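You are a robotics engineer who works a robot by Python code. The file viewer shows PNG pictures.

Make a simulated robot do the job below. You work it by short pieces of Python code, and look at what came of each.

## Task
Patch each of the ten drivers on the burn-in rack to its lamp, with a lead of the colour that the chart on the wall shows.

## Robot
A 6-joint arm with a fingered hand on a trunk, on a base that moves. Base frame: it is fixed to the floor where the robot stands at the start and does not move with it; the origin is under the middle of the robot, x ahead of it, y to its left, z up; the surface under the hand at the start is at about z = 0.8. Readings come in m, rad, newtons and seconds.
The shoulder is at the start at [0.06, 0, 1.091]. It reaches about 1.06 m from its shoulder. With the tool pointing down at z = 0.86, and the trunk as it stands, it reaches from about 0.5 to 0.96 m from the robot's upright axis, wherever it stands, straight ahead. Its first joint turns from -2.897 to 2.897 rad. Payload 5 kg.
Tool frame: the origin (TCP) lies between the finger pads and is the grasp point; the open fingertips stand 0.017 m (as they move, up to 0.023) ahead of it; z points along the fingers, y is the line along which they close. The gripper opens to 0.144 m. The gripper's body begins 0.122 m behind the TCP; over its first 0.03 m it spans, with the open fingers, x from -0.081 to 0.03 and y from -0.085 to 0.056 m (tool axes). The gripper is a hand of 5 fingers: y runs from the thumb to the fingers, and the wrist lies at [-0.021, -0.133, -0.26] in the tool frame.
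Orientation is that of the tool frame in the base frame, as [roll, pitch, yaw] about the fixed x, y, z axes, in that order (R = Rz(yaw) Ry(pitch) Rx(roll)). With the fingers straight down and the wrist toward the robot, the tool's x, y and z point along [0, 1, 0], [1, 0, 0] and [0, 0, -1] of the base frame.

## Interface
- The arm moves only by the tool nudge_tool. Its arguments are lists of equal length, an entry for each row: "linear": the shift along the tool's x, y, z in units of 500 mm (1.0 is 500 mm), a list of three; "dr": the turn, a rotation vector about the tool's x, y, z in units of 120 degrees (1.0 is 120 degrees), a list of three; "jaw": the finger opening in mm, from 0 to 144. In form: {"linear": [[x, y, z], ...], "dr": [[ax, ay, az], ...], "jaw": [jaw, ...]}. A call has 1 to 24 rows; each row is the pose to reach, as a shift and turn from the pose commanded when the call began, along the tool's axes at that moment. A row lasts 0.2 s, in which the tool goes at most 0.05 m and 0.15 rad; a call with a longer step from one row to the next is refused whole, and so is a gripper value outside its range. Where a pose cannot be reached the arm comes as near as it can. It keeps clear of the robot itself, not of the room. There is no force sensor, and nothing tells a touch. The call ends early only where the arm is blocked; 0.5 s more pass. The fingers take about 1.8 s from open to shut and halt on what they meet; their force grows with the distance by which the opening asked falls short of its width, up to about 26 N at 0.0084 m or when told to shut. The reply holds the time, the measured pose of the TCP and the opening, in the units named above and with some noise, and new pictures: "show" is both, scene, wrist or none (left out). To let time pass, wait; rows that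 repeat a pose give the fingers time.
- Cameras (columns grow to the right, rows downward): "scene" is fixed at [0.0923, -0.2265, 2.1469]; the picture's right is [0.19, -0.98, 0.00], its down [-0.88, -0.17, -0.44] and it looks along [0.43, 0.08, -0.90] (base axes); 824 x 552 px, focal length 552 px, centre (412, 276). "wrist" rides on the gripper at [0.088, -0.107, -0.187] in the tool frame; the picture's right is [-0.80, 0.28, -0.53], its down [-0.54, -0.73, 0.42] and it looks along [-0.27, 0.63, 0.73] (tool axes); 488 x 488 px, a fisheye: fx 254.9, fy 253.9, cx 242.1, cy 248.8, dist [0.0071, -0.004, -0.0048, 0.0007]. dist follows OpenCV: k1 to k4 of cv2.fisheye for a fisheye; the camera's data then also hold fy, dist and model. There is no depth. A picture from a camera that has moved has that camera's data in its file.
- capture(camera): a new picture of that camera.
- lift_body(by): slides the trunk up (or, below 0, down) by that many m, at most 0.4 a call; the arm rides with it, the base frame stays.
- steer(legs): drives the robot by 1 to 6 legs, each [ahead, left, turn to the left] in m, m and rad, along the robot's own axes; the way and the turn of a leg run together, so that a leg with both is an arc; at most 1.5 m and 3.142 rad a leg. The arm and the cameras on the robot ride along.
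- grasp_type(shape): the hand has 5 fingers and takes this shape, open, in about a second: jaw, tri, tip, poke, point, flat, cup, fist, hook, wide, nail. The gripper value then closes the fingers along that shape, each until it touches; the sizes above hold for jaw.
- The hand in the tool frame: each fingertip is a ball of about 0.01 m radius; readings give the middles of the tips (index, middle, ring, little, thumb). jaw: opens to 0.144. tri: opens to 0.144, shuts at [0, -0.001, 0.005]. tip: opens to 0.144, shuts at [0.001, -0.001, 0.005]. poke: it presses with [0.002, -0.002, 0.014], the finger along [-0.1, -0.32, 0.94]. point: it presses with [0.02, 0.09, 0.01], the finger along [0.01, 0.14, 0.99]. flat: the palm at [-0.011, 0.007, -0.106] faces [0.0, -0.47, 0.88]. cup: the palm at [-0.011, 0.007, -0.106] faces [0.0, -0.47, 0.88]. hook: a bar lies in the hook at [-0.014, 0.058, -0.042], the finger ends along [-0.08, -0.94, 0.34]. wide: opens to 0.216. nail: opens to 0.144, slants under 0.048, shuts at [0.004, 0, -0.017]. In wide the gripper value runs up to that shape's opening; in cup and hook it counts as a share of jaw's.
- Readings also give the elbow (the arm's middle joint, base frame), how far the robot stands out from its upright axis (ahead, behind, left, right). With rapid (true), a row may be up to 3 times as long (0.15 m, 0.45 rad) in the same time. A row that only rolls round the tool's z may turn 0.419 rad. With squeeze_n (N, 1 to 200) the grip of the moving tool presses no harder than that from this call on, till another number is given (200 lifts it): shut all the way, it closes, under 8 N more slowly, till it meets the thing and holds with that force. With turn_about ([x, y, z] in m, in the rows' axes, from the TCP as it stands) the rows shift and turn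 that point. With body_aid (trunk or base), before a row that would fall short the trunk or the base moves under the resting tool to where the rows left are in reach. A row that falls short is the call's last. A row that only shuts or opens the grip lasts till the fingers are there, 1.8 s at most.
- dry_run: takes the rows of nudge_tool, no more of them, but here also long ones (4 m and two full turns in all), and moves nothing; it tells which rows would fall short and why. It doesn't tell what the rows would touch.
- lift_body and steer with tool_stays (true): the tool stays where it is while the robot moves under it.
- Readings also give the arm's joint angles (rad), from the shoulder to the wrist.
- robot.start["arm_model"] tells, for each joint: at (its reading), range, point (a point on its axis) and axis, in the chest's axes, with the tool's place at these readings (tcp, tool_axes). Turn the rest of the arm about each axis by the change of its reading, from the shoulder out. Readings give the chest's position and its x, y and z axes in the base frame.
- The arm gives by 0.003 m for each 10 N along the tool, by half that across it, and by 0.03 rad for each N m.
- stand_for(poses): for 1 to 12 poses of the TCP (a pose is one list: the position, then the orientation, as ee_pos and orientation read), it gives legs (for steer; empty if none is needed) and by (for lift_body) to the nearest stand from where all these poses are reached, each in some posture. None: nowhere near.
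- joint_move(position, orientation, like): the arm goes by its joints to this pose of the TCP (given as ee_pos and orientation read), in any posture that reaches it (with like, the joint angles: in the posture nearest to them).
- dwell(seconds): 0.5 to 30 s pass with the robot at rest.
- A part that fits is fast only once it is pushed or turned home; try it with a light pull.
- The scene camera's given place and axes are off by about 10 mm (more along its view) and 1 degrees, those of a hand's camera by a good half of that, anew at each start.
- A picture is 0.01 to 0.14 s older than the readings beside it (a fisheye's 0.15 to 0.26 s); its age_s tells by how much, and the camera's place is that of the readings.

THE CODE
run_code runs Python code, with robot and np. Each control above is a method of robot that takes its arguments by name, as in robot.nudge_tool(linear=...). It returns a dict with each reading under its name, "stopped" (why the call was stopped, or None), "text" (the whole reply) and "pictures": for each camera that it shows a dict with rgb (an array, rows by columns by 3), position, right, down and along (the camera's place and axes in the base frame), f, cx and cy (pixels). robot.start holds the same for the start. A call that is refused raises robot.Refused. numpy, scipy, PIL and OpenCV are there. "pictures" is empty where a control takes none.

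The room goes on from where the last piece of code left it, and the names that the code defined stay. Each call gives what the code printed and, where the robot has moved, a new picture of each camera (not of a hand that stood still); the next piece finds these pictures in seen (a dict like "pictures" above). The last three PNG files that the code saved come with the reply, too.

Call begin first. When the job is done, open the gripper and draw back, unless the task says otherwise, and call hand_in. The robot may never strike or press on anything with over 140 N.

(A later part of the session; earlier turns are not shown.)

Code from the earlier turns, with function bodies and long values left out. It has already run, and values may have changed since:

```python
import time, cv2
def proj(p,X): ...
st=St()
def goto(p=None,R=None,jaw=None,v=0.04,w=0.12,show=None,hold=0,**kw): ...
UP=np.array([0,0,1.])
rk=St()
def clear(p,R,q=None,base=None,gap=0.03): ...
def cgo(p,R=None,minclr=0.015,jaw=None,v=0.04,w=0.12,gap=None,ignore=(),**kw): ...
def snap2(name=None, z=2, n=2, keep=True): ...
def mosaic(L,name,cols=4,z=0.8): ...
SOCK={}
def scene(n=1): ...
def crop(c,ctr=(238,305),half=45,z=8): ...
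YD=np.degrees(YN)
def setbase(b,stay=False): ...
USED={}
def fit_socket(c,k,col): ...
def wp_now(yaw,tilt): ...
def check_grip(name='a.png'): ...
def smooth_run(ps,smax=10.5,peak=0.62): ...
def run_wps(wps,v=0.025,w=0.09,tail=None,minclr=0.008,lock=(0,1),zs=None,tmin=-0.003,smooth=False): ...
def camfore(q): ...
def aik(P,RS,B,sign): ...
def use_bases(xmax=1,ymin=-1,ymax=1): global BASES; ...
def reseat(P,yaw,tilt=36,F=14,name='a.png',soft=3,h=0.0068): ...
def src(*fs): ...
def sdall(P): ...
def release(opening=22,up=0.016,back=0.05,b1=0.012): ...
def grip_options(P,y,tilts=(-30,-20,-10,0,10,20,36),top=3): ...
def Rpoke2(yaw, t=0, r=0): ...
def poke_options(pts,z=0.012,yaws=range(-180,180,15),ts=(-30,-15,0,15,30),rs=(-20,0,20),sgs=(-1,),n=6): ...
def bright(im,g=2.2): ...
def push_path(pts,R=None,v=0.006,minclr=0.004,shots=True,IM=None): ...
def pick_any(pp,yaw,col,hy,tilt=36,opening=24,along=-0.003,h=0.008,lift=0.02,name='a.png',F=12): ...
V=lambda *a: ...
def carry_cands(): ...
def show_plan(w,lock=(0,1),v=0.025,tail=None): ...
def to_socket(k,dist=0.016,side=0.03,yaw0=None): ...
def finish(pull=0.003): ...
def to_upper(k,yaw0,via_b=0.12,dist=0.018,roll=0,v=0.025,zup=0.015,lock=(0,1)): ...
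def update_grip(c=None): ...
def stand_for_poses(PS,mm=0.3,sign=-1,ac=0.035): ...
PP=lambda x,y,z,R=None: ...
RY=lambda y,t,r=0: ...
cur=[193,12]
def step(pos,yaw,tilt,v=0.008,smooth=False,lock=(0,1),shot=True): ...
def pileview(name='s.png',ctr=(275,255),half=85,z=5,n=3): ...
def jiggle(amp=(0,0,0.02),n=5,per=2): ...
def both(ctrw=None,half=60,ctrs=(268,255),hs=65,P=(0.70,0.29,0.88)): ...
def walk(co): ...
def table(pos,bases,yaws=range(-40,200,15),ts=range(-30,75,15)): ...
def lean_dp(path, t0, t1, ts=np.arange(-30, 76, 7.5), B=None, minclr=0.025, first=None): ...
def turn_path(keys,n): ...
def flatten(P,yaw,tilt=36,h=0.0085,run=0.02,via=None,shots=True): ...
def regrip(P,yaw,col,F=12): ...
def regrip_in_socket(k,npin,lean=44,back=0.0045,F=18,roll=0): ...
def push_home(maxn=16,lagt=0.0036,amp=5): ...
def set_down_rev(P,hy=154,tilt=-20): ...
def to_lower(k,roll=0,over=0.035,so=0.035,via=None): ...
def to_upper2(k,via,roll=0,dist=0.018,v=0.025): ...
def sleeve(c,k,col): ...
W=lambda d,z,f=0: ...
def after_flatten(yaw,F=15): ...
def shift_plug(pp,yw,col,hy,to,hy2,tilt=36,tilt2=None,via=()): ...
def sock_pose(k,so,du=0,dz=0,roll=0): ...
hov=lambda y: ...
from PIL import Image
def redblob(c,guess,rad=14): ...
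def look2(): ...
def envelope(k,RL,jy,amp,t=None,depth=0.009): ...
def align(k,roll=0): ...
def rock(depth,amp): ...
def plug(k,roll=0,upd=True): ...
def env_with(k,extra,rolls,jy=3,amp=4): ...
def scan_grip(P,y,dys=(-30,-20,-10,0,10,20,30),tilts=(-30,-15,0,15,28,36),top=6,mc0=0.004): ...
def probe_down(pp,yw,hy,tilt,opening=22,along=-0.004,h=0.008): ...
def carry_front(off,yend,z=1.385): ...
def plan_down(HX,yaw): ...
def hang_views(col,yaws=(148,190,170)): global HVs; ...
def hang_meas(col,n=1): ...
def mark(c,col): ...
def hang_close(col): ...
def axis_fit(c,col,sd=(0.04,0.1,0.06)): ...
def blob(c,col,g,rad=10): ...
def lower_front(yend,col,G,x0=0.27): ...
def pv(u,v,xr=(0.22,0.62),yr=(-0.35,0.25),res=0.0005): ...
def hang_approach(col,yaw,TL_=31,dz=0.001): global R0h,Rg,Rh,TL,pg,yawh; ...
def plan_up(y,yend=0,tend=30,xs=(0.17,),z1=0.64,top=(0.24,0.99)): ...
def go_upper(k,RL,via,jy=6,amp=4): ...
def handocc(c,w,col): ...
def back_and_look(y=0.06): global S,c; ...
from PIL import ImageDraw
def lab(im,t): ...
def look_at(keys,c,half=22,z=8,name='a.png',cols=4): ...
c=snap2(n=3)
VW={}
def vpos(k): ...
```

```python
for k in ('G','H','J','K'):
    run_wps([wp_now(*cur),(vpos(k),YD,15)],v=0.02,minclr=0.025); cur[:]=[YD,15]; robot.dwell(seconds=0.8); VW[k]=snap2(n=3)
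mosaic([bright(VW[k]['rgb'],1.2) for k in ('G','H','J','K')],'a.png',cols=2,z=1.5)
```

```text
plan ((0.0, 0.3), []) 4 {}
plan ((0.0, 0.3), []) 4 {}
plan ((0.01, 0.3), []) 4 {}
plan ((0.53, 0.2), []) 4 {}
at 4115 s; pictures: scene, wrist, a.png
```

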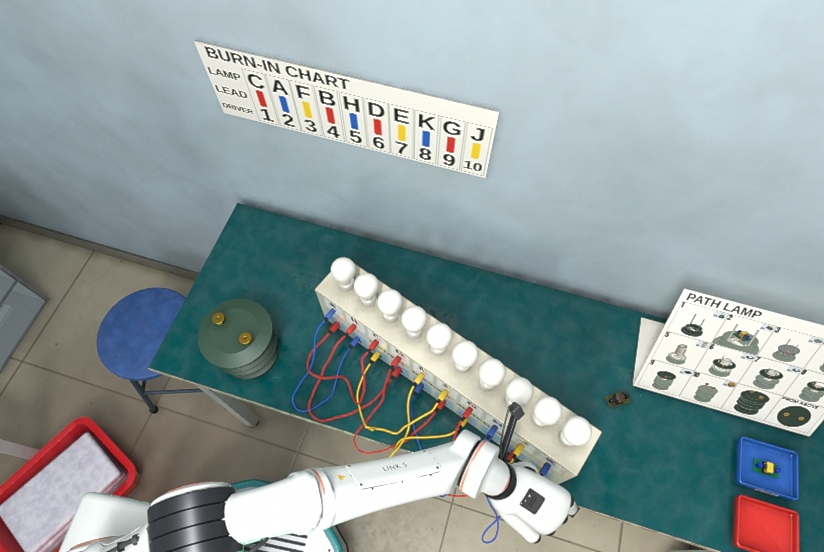

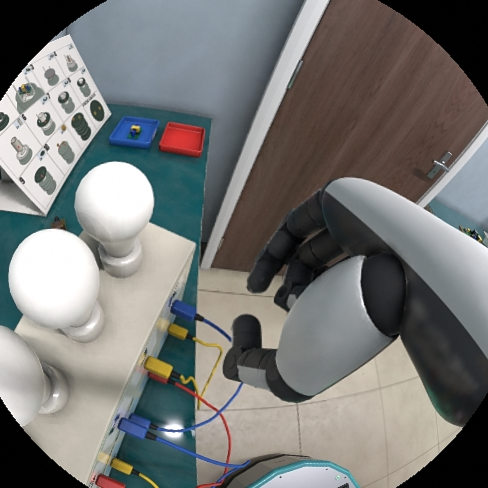

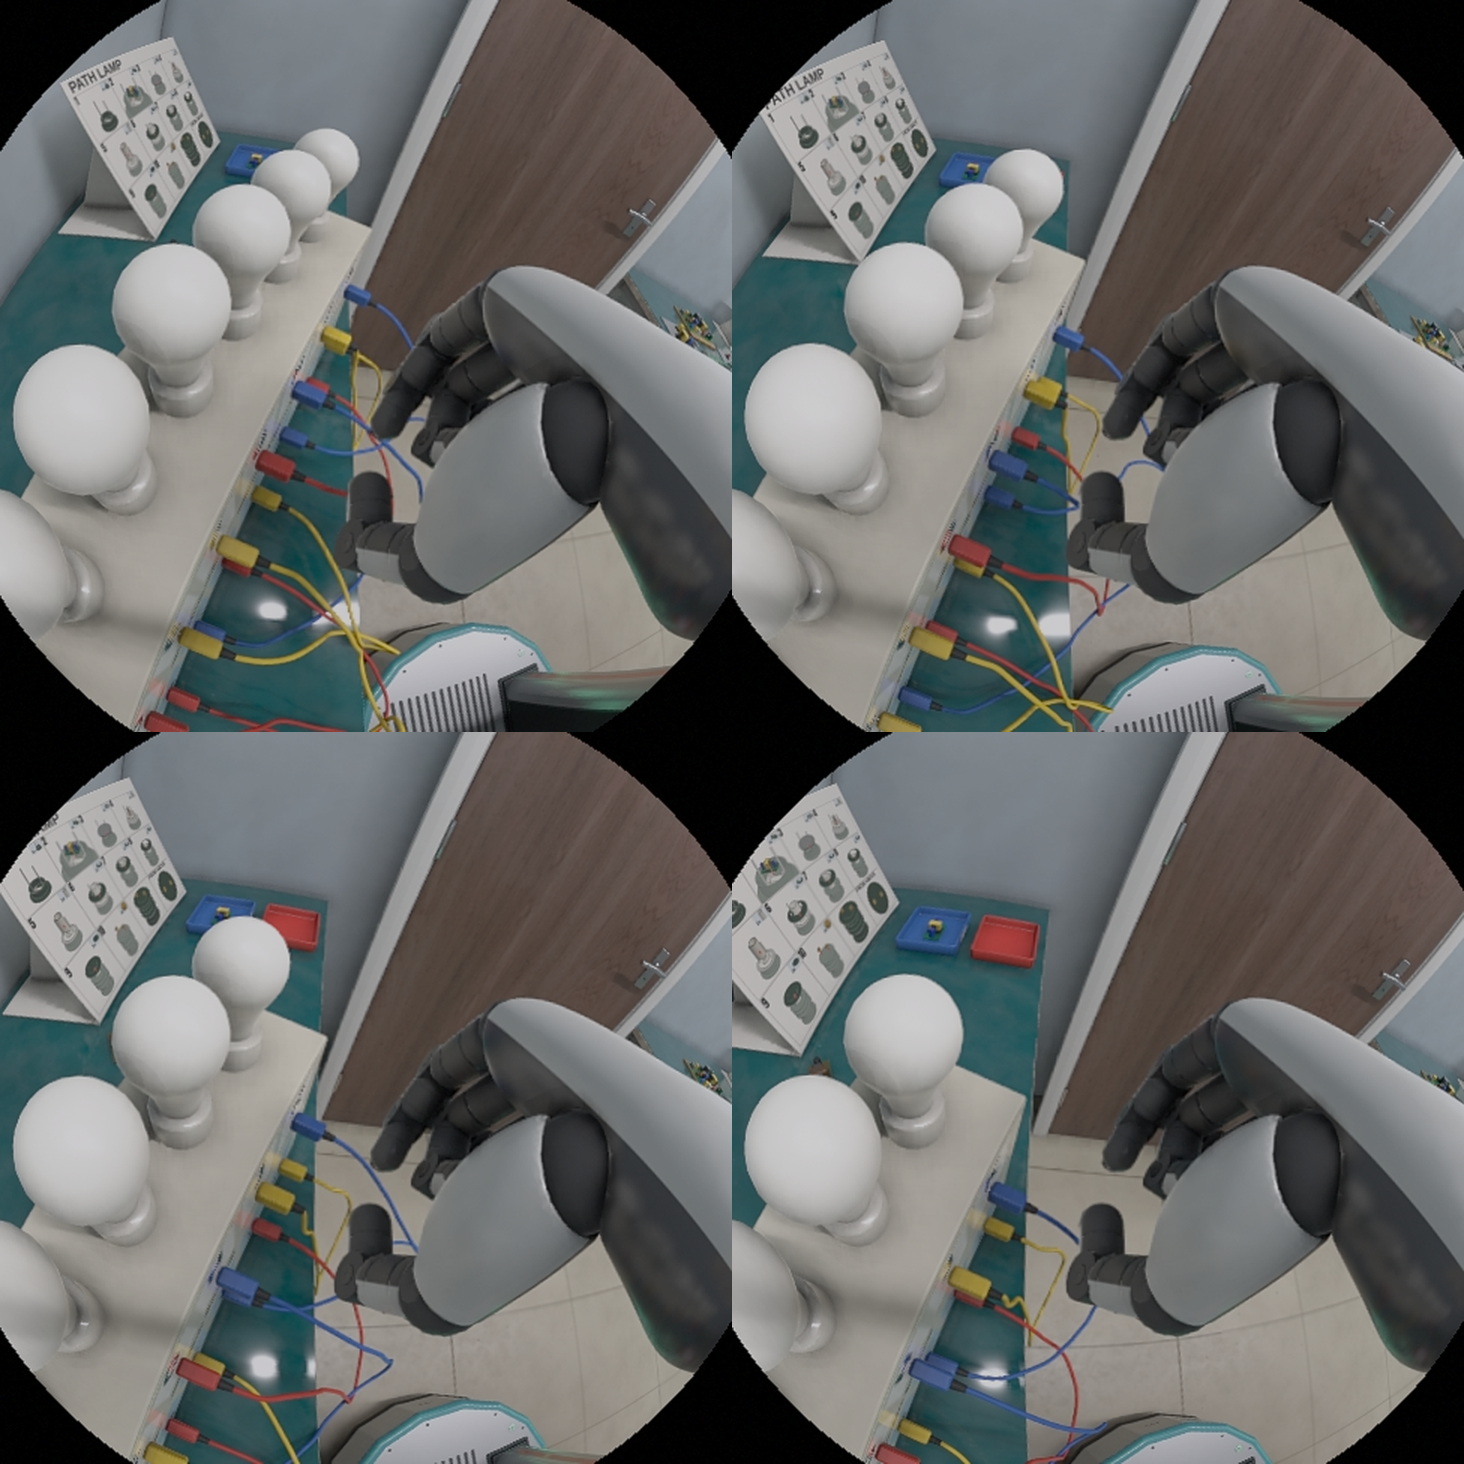

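```python
UPK=list('ABCDEFGHJK'); LOK=[str(i) for i in range(1,11)]
import io,contextlib
G={}; best={}
for vk,c in VW.items():
    i=UPK.index(vk); ks=[UPK[j] for j in (i-1,i,i+1) if 0<=j<10]+[LOK[j] for j in (i,i+1) if j<10]
    if vk=='D': ks+=['1']
    out=[]
    for k in ks:
        with contextlib.redirect_stdout(io.StringIO()) as f:
            try: ps_,g_=fit_socket(c,k,USED[k])
            except Exception as ex: continue
        e=float(f.getvalue().split('fit ')[1].split()[0]); G.setdefault(k,[]).append((vk,round(g_*1000,1),e)); out.append('%s %.1f(%.1f)'%(k,g_*1000,e))
        if k not in best or e<best[k][0]: best[k]=(e,vk,g_)
    print(vk,out)
ims=[]
for k in UPK[:5]+LOK[:5]+UPK[5:]+LOK[5:]:
    e,vk,g_=best[k]; c=VW[vk]; x,y=proj(c,SOCK[k]-rk.n*0.008).astype(int)
    ims.append(lab(bright(crop(c,(x,y),half=20,z=8),1.3),'%s %.1f'%(k,g_*1000)))
mosaic(ims,'a.png',cols=5,z=1)
```

```text
B ['A 1.0(1.1)', 'B 1.4(1.0)', 'C 2.5(2.2)', '2 1.1(1.1)', '3 1.0(1.5)']
D ['C 0.6(2.2)', 'D 1.0(1.3)', 'E 1.7(0.9)', '4 1.2(1.4)', '5 0.3(1.3)', '1 1.5(1.4)']
F ['E 0.8(0.9)', 'F 0.0(1.1)', 'G -0.2(1.1)', '6 0.3(1.4)', '7 0.3(1.3)']
G ['F -0.2(1.2)', 'G -0.6(1.3)', 'H -0.3(0.9)', '7 0.0(1.4)', '8 0.1(1.2)']
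H ['G 1.0(2.0)', 'H 0.8(1.1)', 'J 2.2(2.0)', '8 1.0(1.2)', '9 1.1(1.2)']
J ['H 1.5(1.8)', 'J 0.3(0.9)', 'K 0.1(0.9)', '9 0.5(1.3)', '10 0.1(1.2)']
K ['J 0.3(0.9)', 'K 0.5(1.0)', '10 0.3(1.3)']
at 4115 s; pictures: a.png
```

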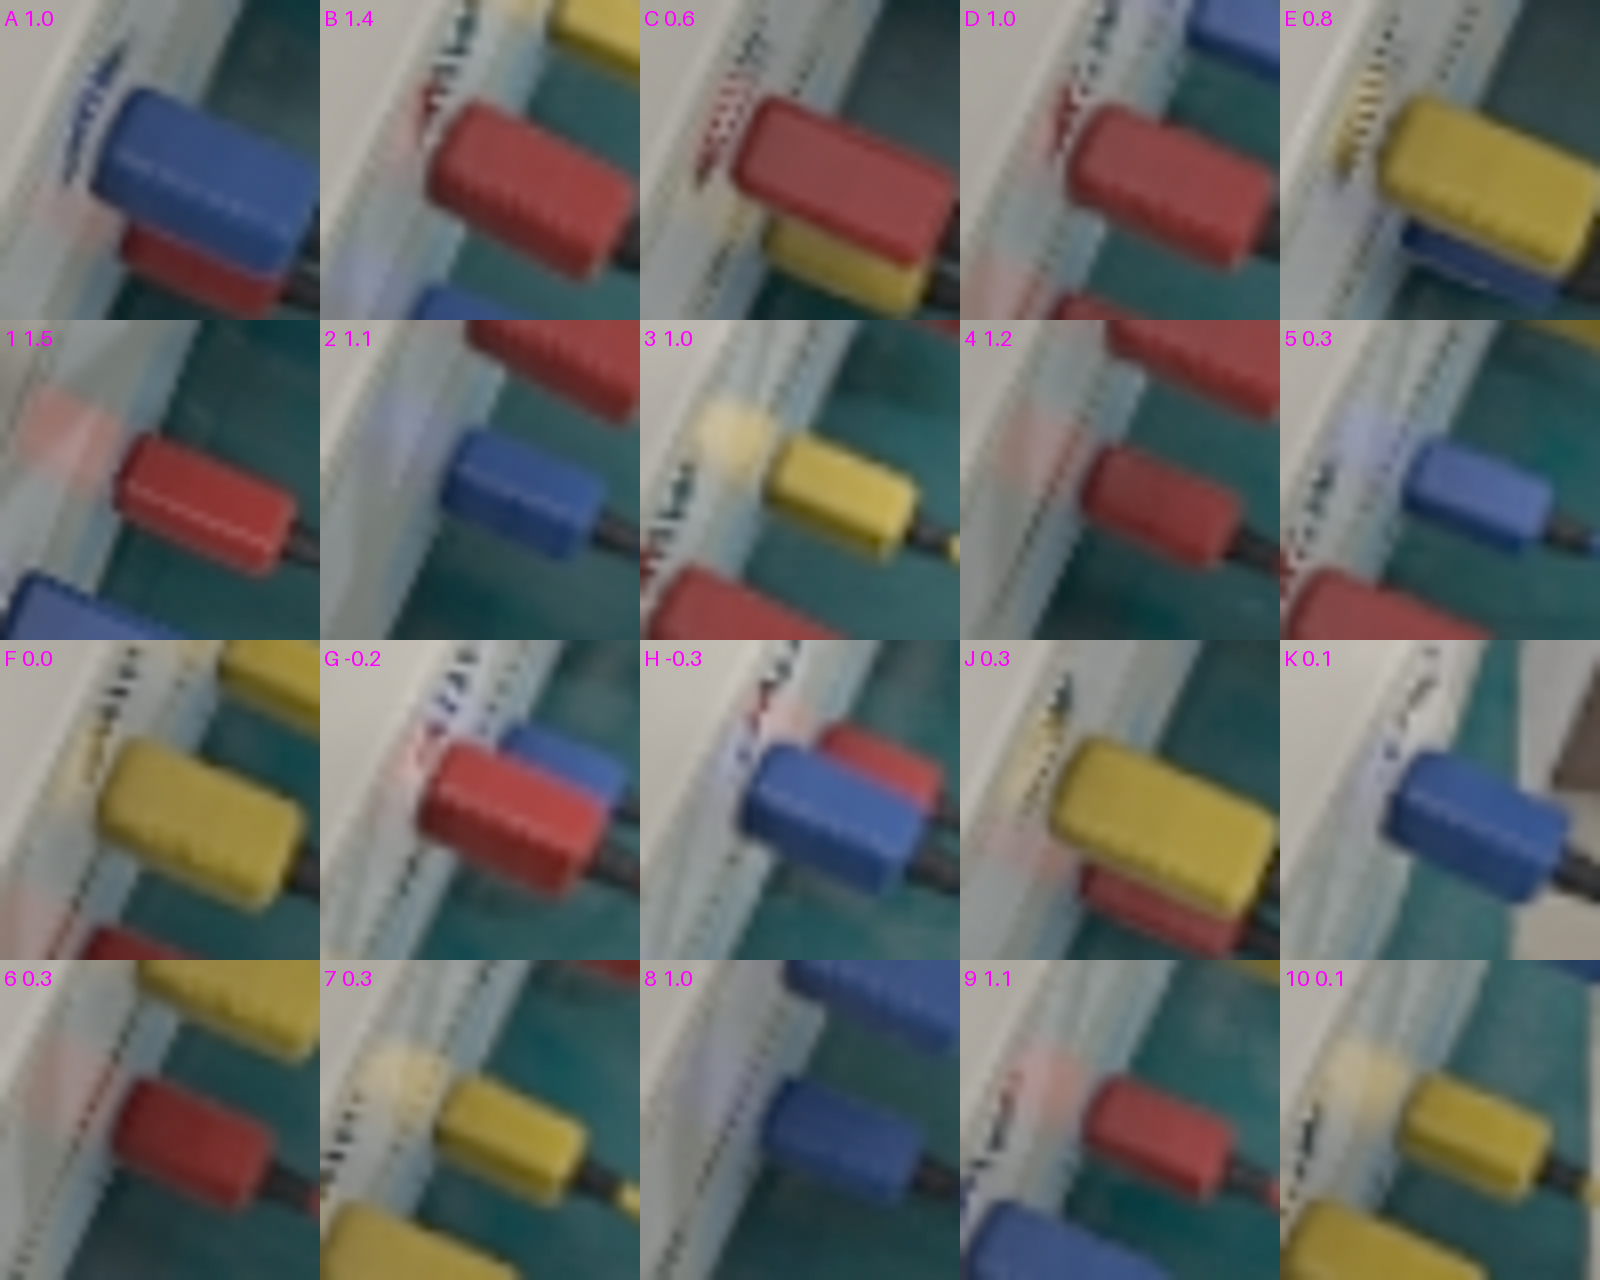

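```python
run_wps([wp_now(*cur),(vpos('G')+UP*0.05-rk.n*0.03,YD,25),(V(0.27,-0.15,1.06),-10,30)],v=0.025,minclr=0.025); cur[:]=[-10,30]
use_bases(xmax=-0.3); setbase(V(-0.45,0.0,0,1.16),True)
FV=[]
run_wps([wp_now(*cur),(V(0.16,-0.15,1.04),40,10)],v=0.025,minclr=0.03); cur[:]=[40,10]; robot.dwell(seconds=0.8); FV.append(snap2(n=3))
run_wps([wp_now(*cur),(V(0.10,-0.42,1.06),35,10)],v=0.025,minclr=0.03); cur[:]=[35,10]; robot.dwell(seconds=0.8); FV.append(snap2(n=3))
mosaic([bright(f['rgb'],1.4) for f in FV],'a.png',cols=2,z=2)
```

```text
plan ((1.28, 0.3), [(5, [-0.25, 0.25, 0.0, 1.16])]) 15 {}
  tool moved by [-0.0001  0.0007  0.0004] base [-0.2486  0.2484 -0.0007  1.1569]
  tool moved by [ 0.002   0.0008 -0.0002] base [-0.4482  0.0025  0.0009  1.1557]
plan ((0.04, 0.3), []) 14 {}
plan ((1.92, 0.2), [(0, [-0.5, -0.2, 0.0, 1.16])]) 12 {}
  tool moved by [-0.0027 -0.0013  0.0019] base [-0.5007 -0.1998 -0.0023  1.1576]
at 4146 s; pictures: scene, wrist, a.png
```

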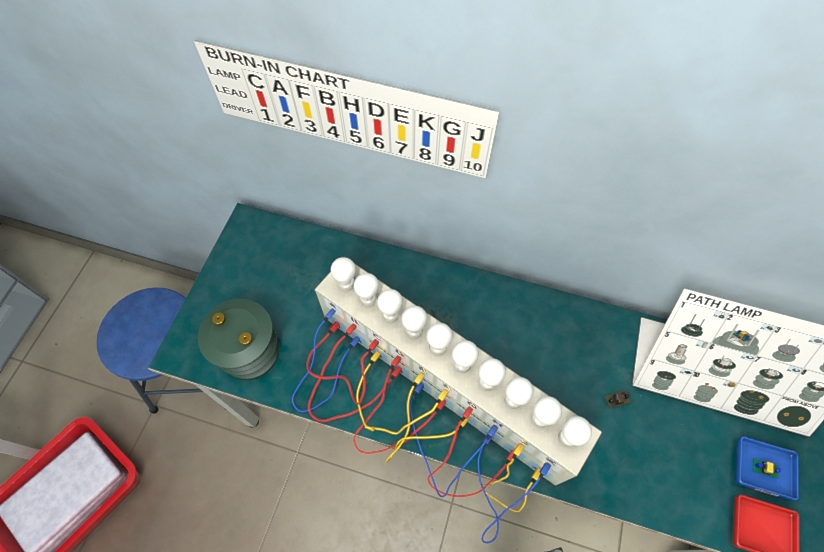

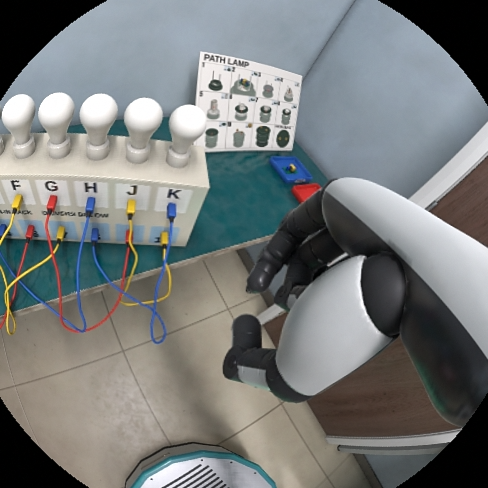

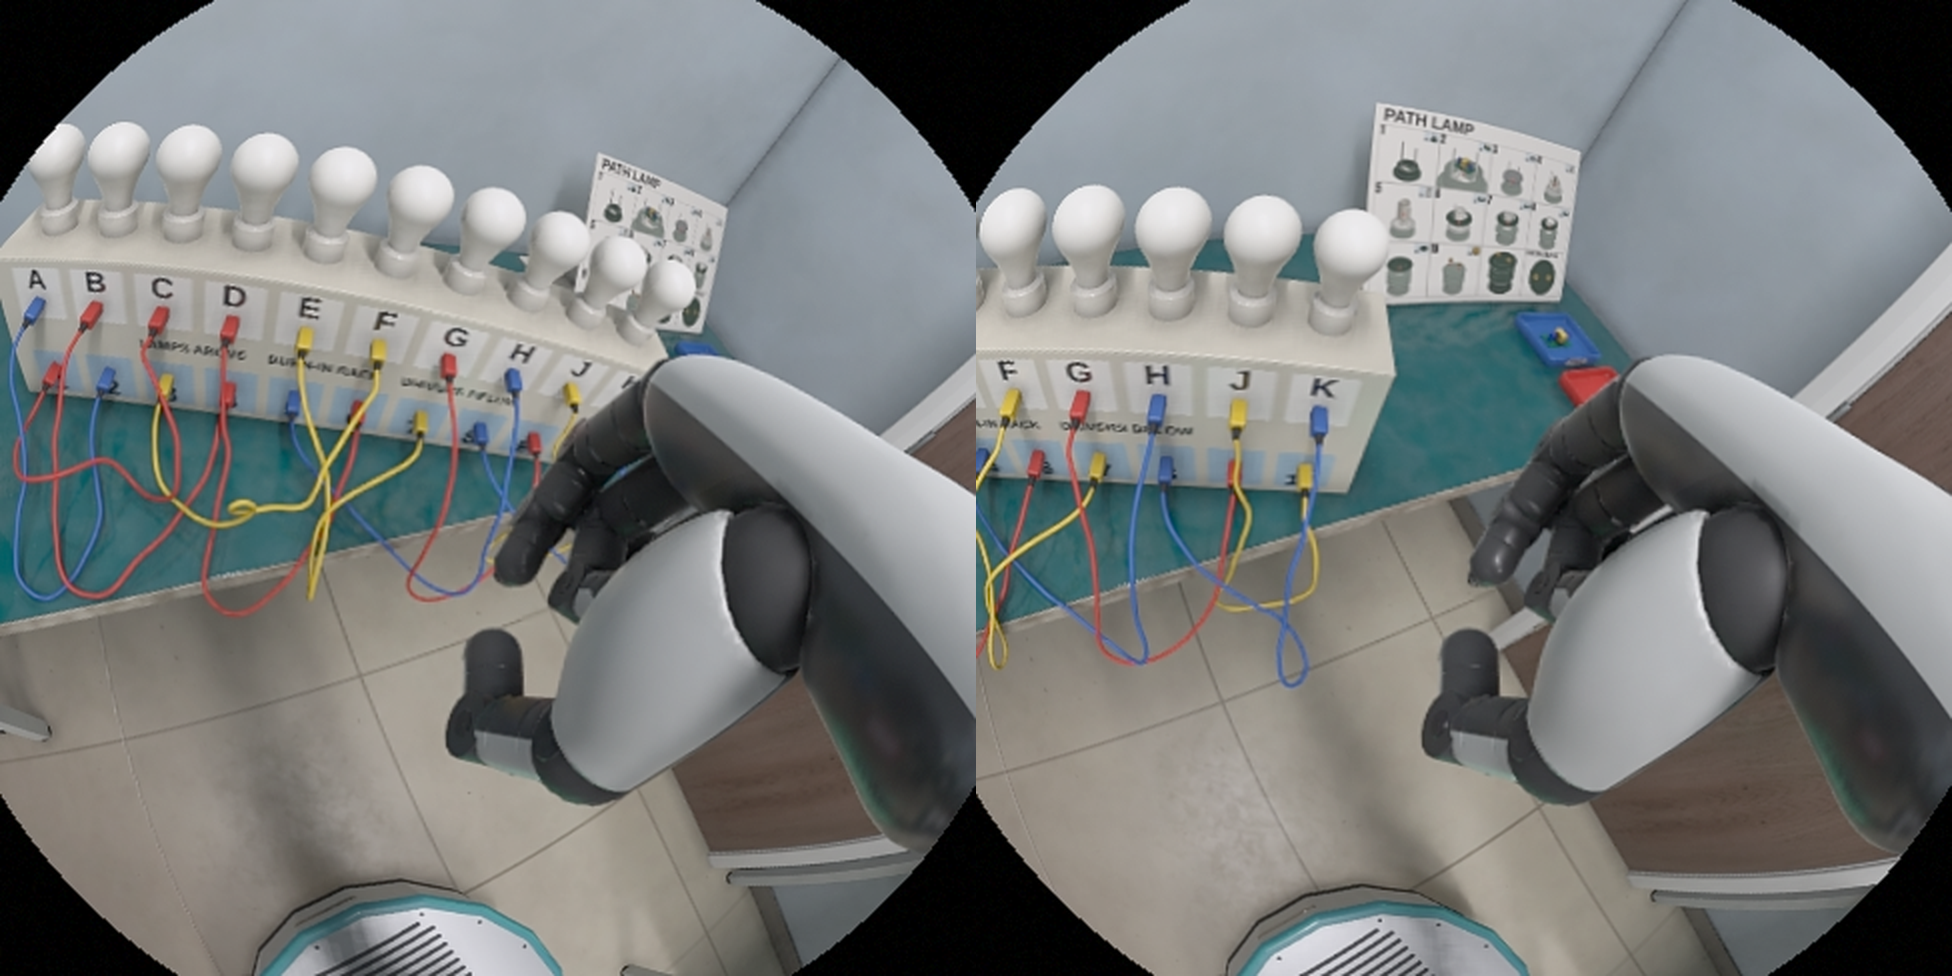

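```python
print({a:b for a,b in clear(st.p,st.R,gap=0.1).items() if b<0.2})
goto(jaw=80,hold=6); robot.dwell(seconds=8)
S=scene(3); S0=robot.start['pictures']['scene']['rgb']
a=np.asarray(S['rgb']).astype(np.uint8); b=np.asarray(S0).astype(np.uint8)
d=np.clip(np.abs(a.astype(int)-b.astype(int))*3,0,255).astype(np.uint8)
Image.fromarray(np.vstack([np.hstack([b,a]),np.hstack([d,cv2.resize(a[30:190,185:515],(824,552),interpolation=cv2.INTER_CUBIC)])])).save('a.png')
Image.fromarray(cv2.resize(a[290:552,270:590],None,fx=4.5,fy=4.5,interpolation=cv2.INTER_CUBIC)).save('s.png')
print(st.last['finger_gap'], st.p)
```

```text
{'rack': 0.175, 'lamps': 0.18, 'plugs': 0.19}
0.0796 [ 0.1  -0.42  1.06]
at 4157 s; pictures: scene, wrist, a.png, s.png
```

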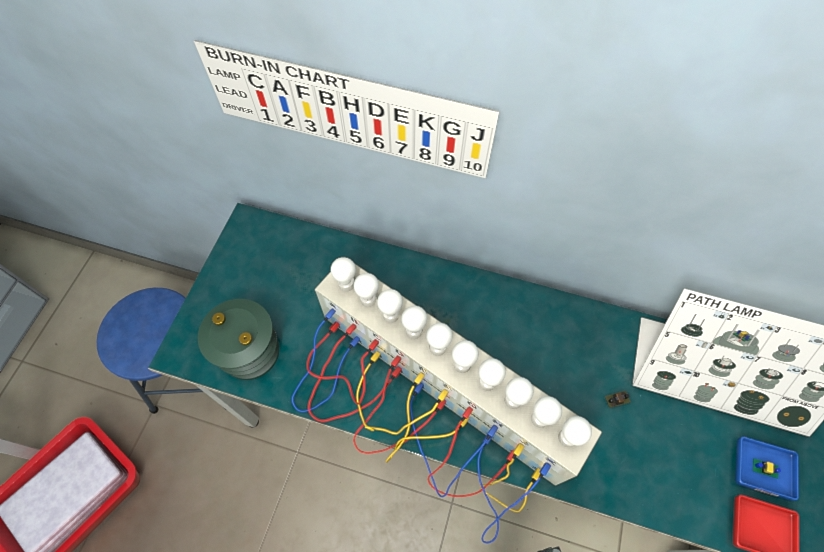

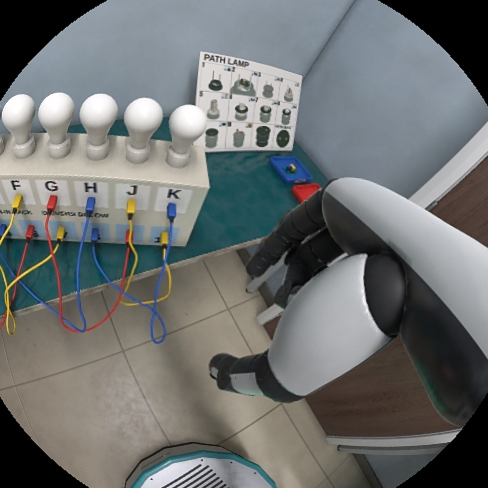

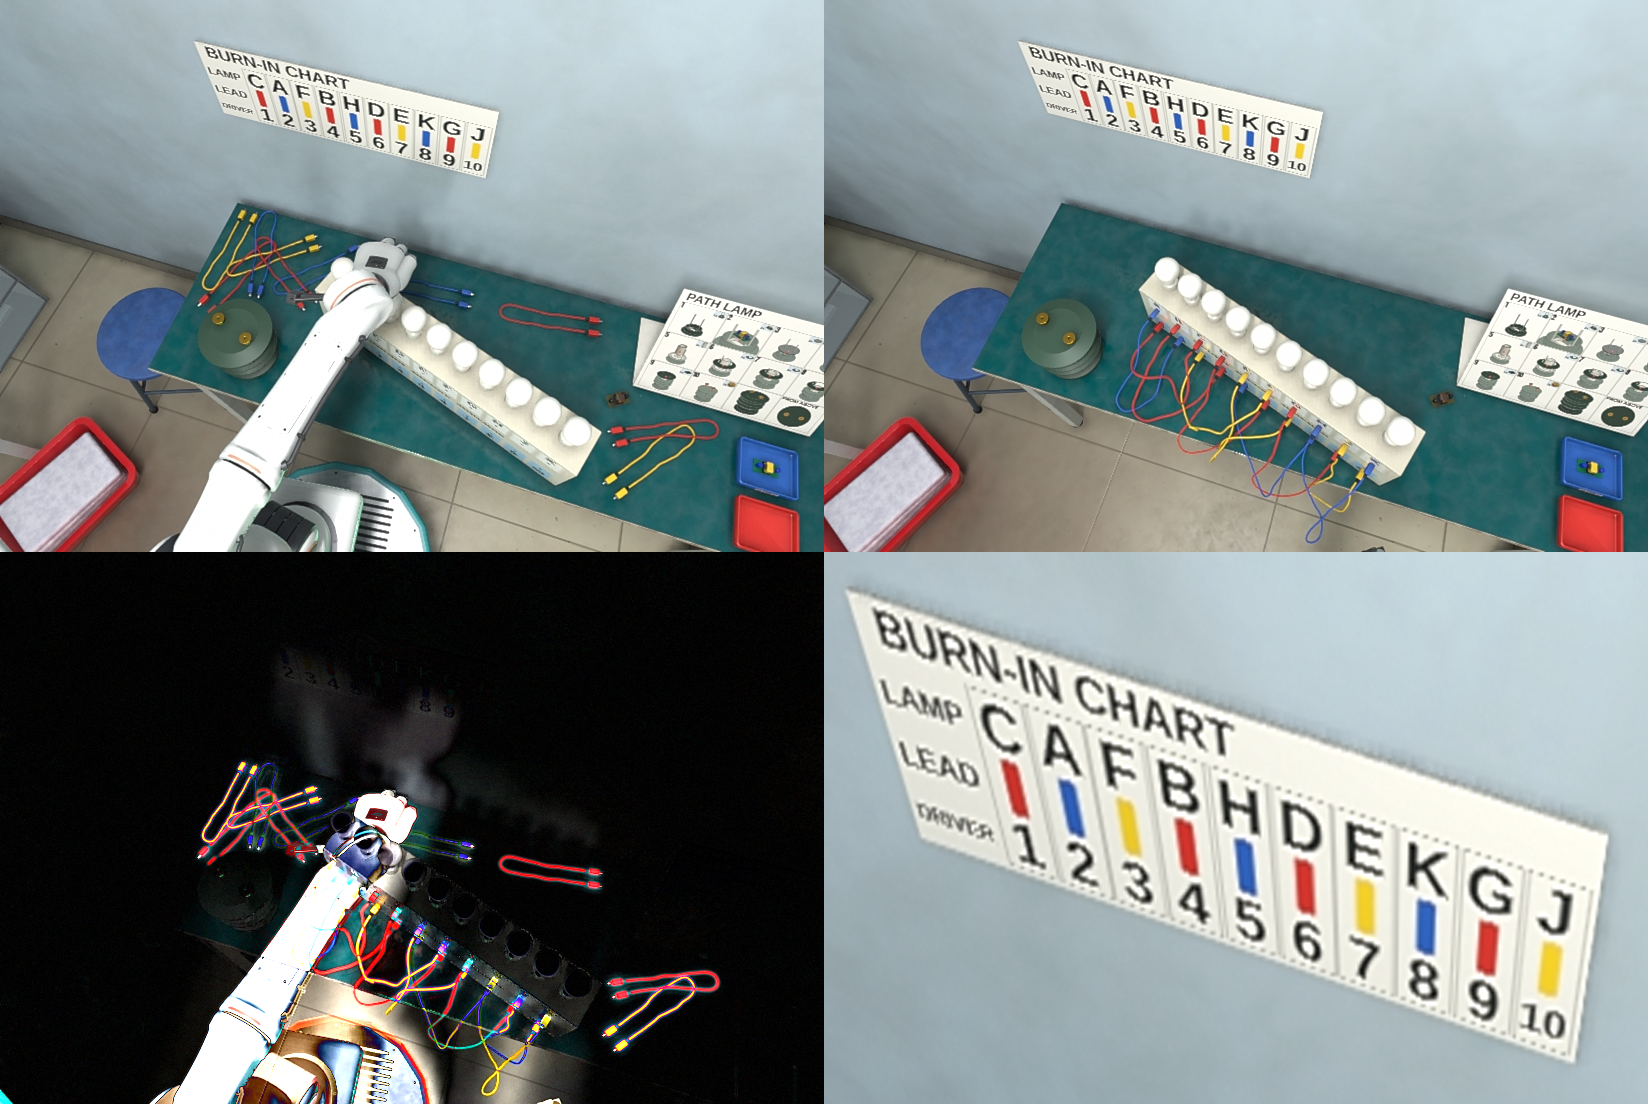

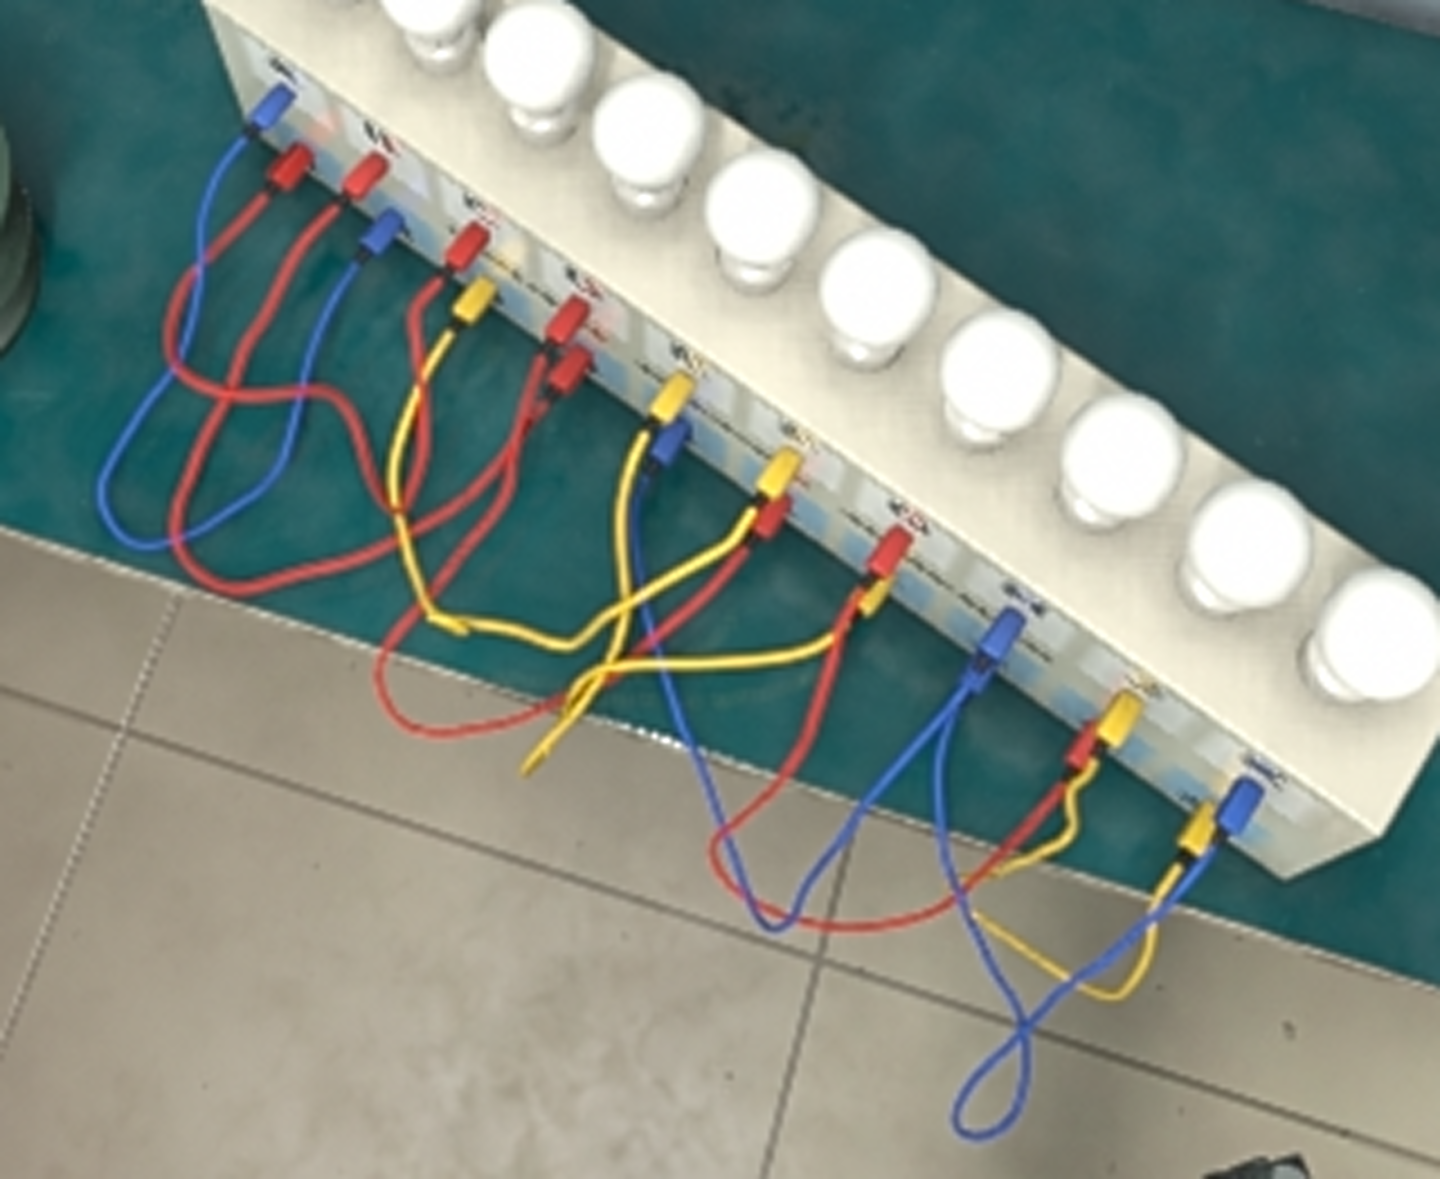

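Request:
hand_in()

```text
Handed in.
```

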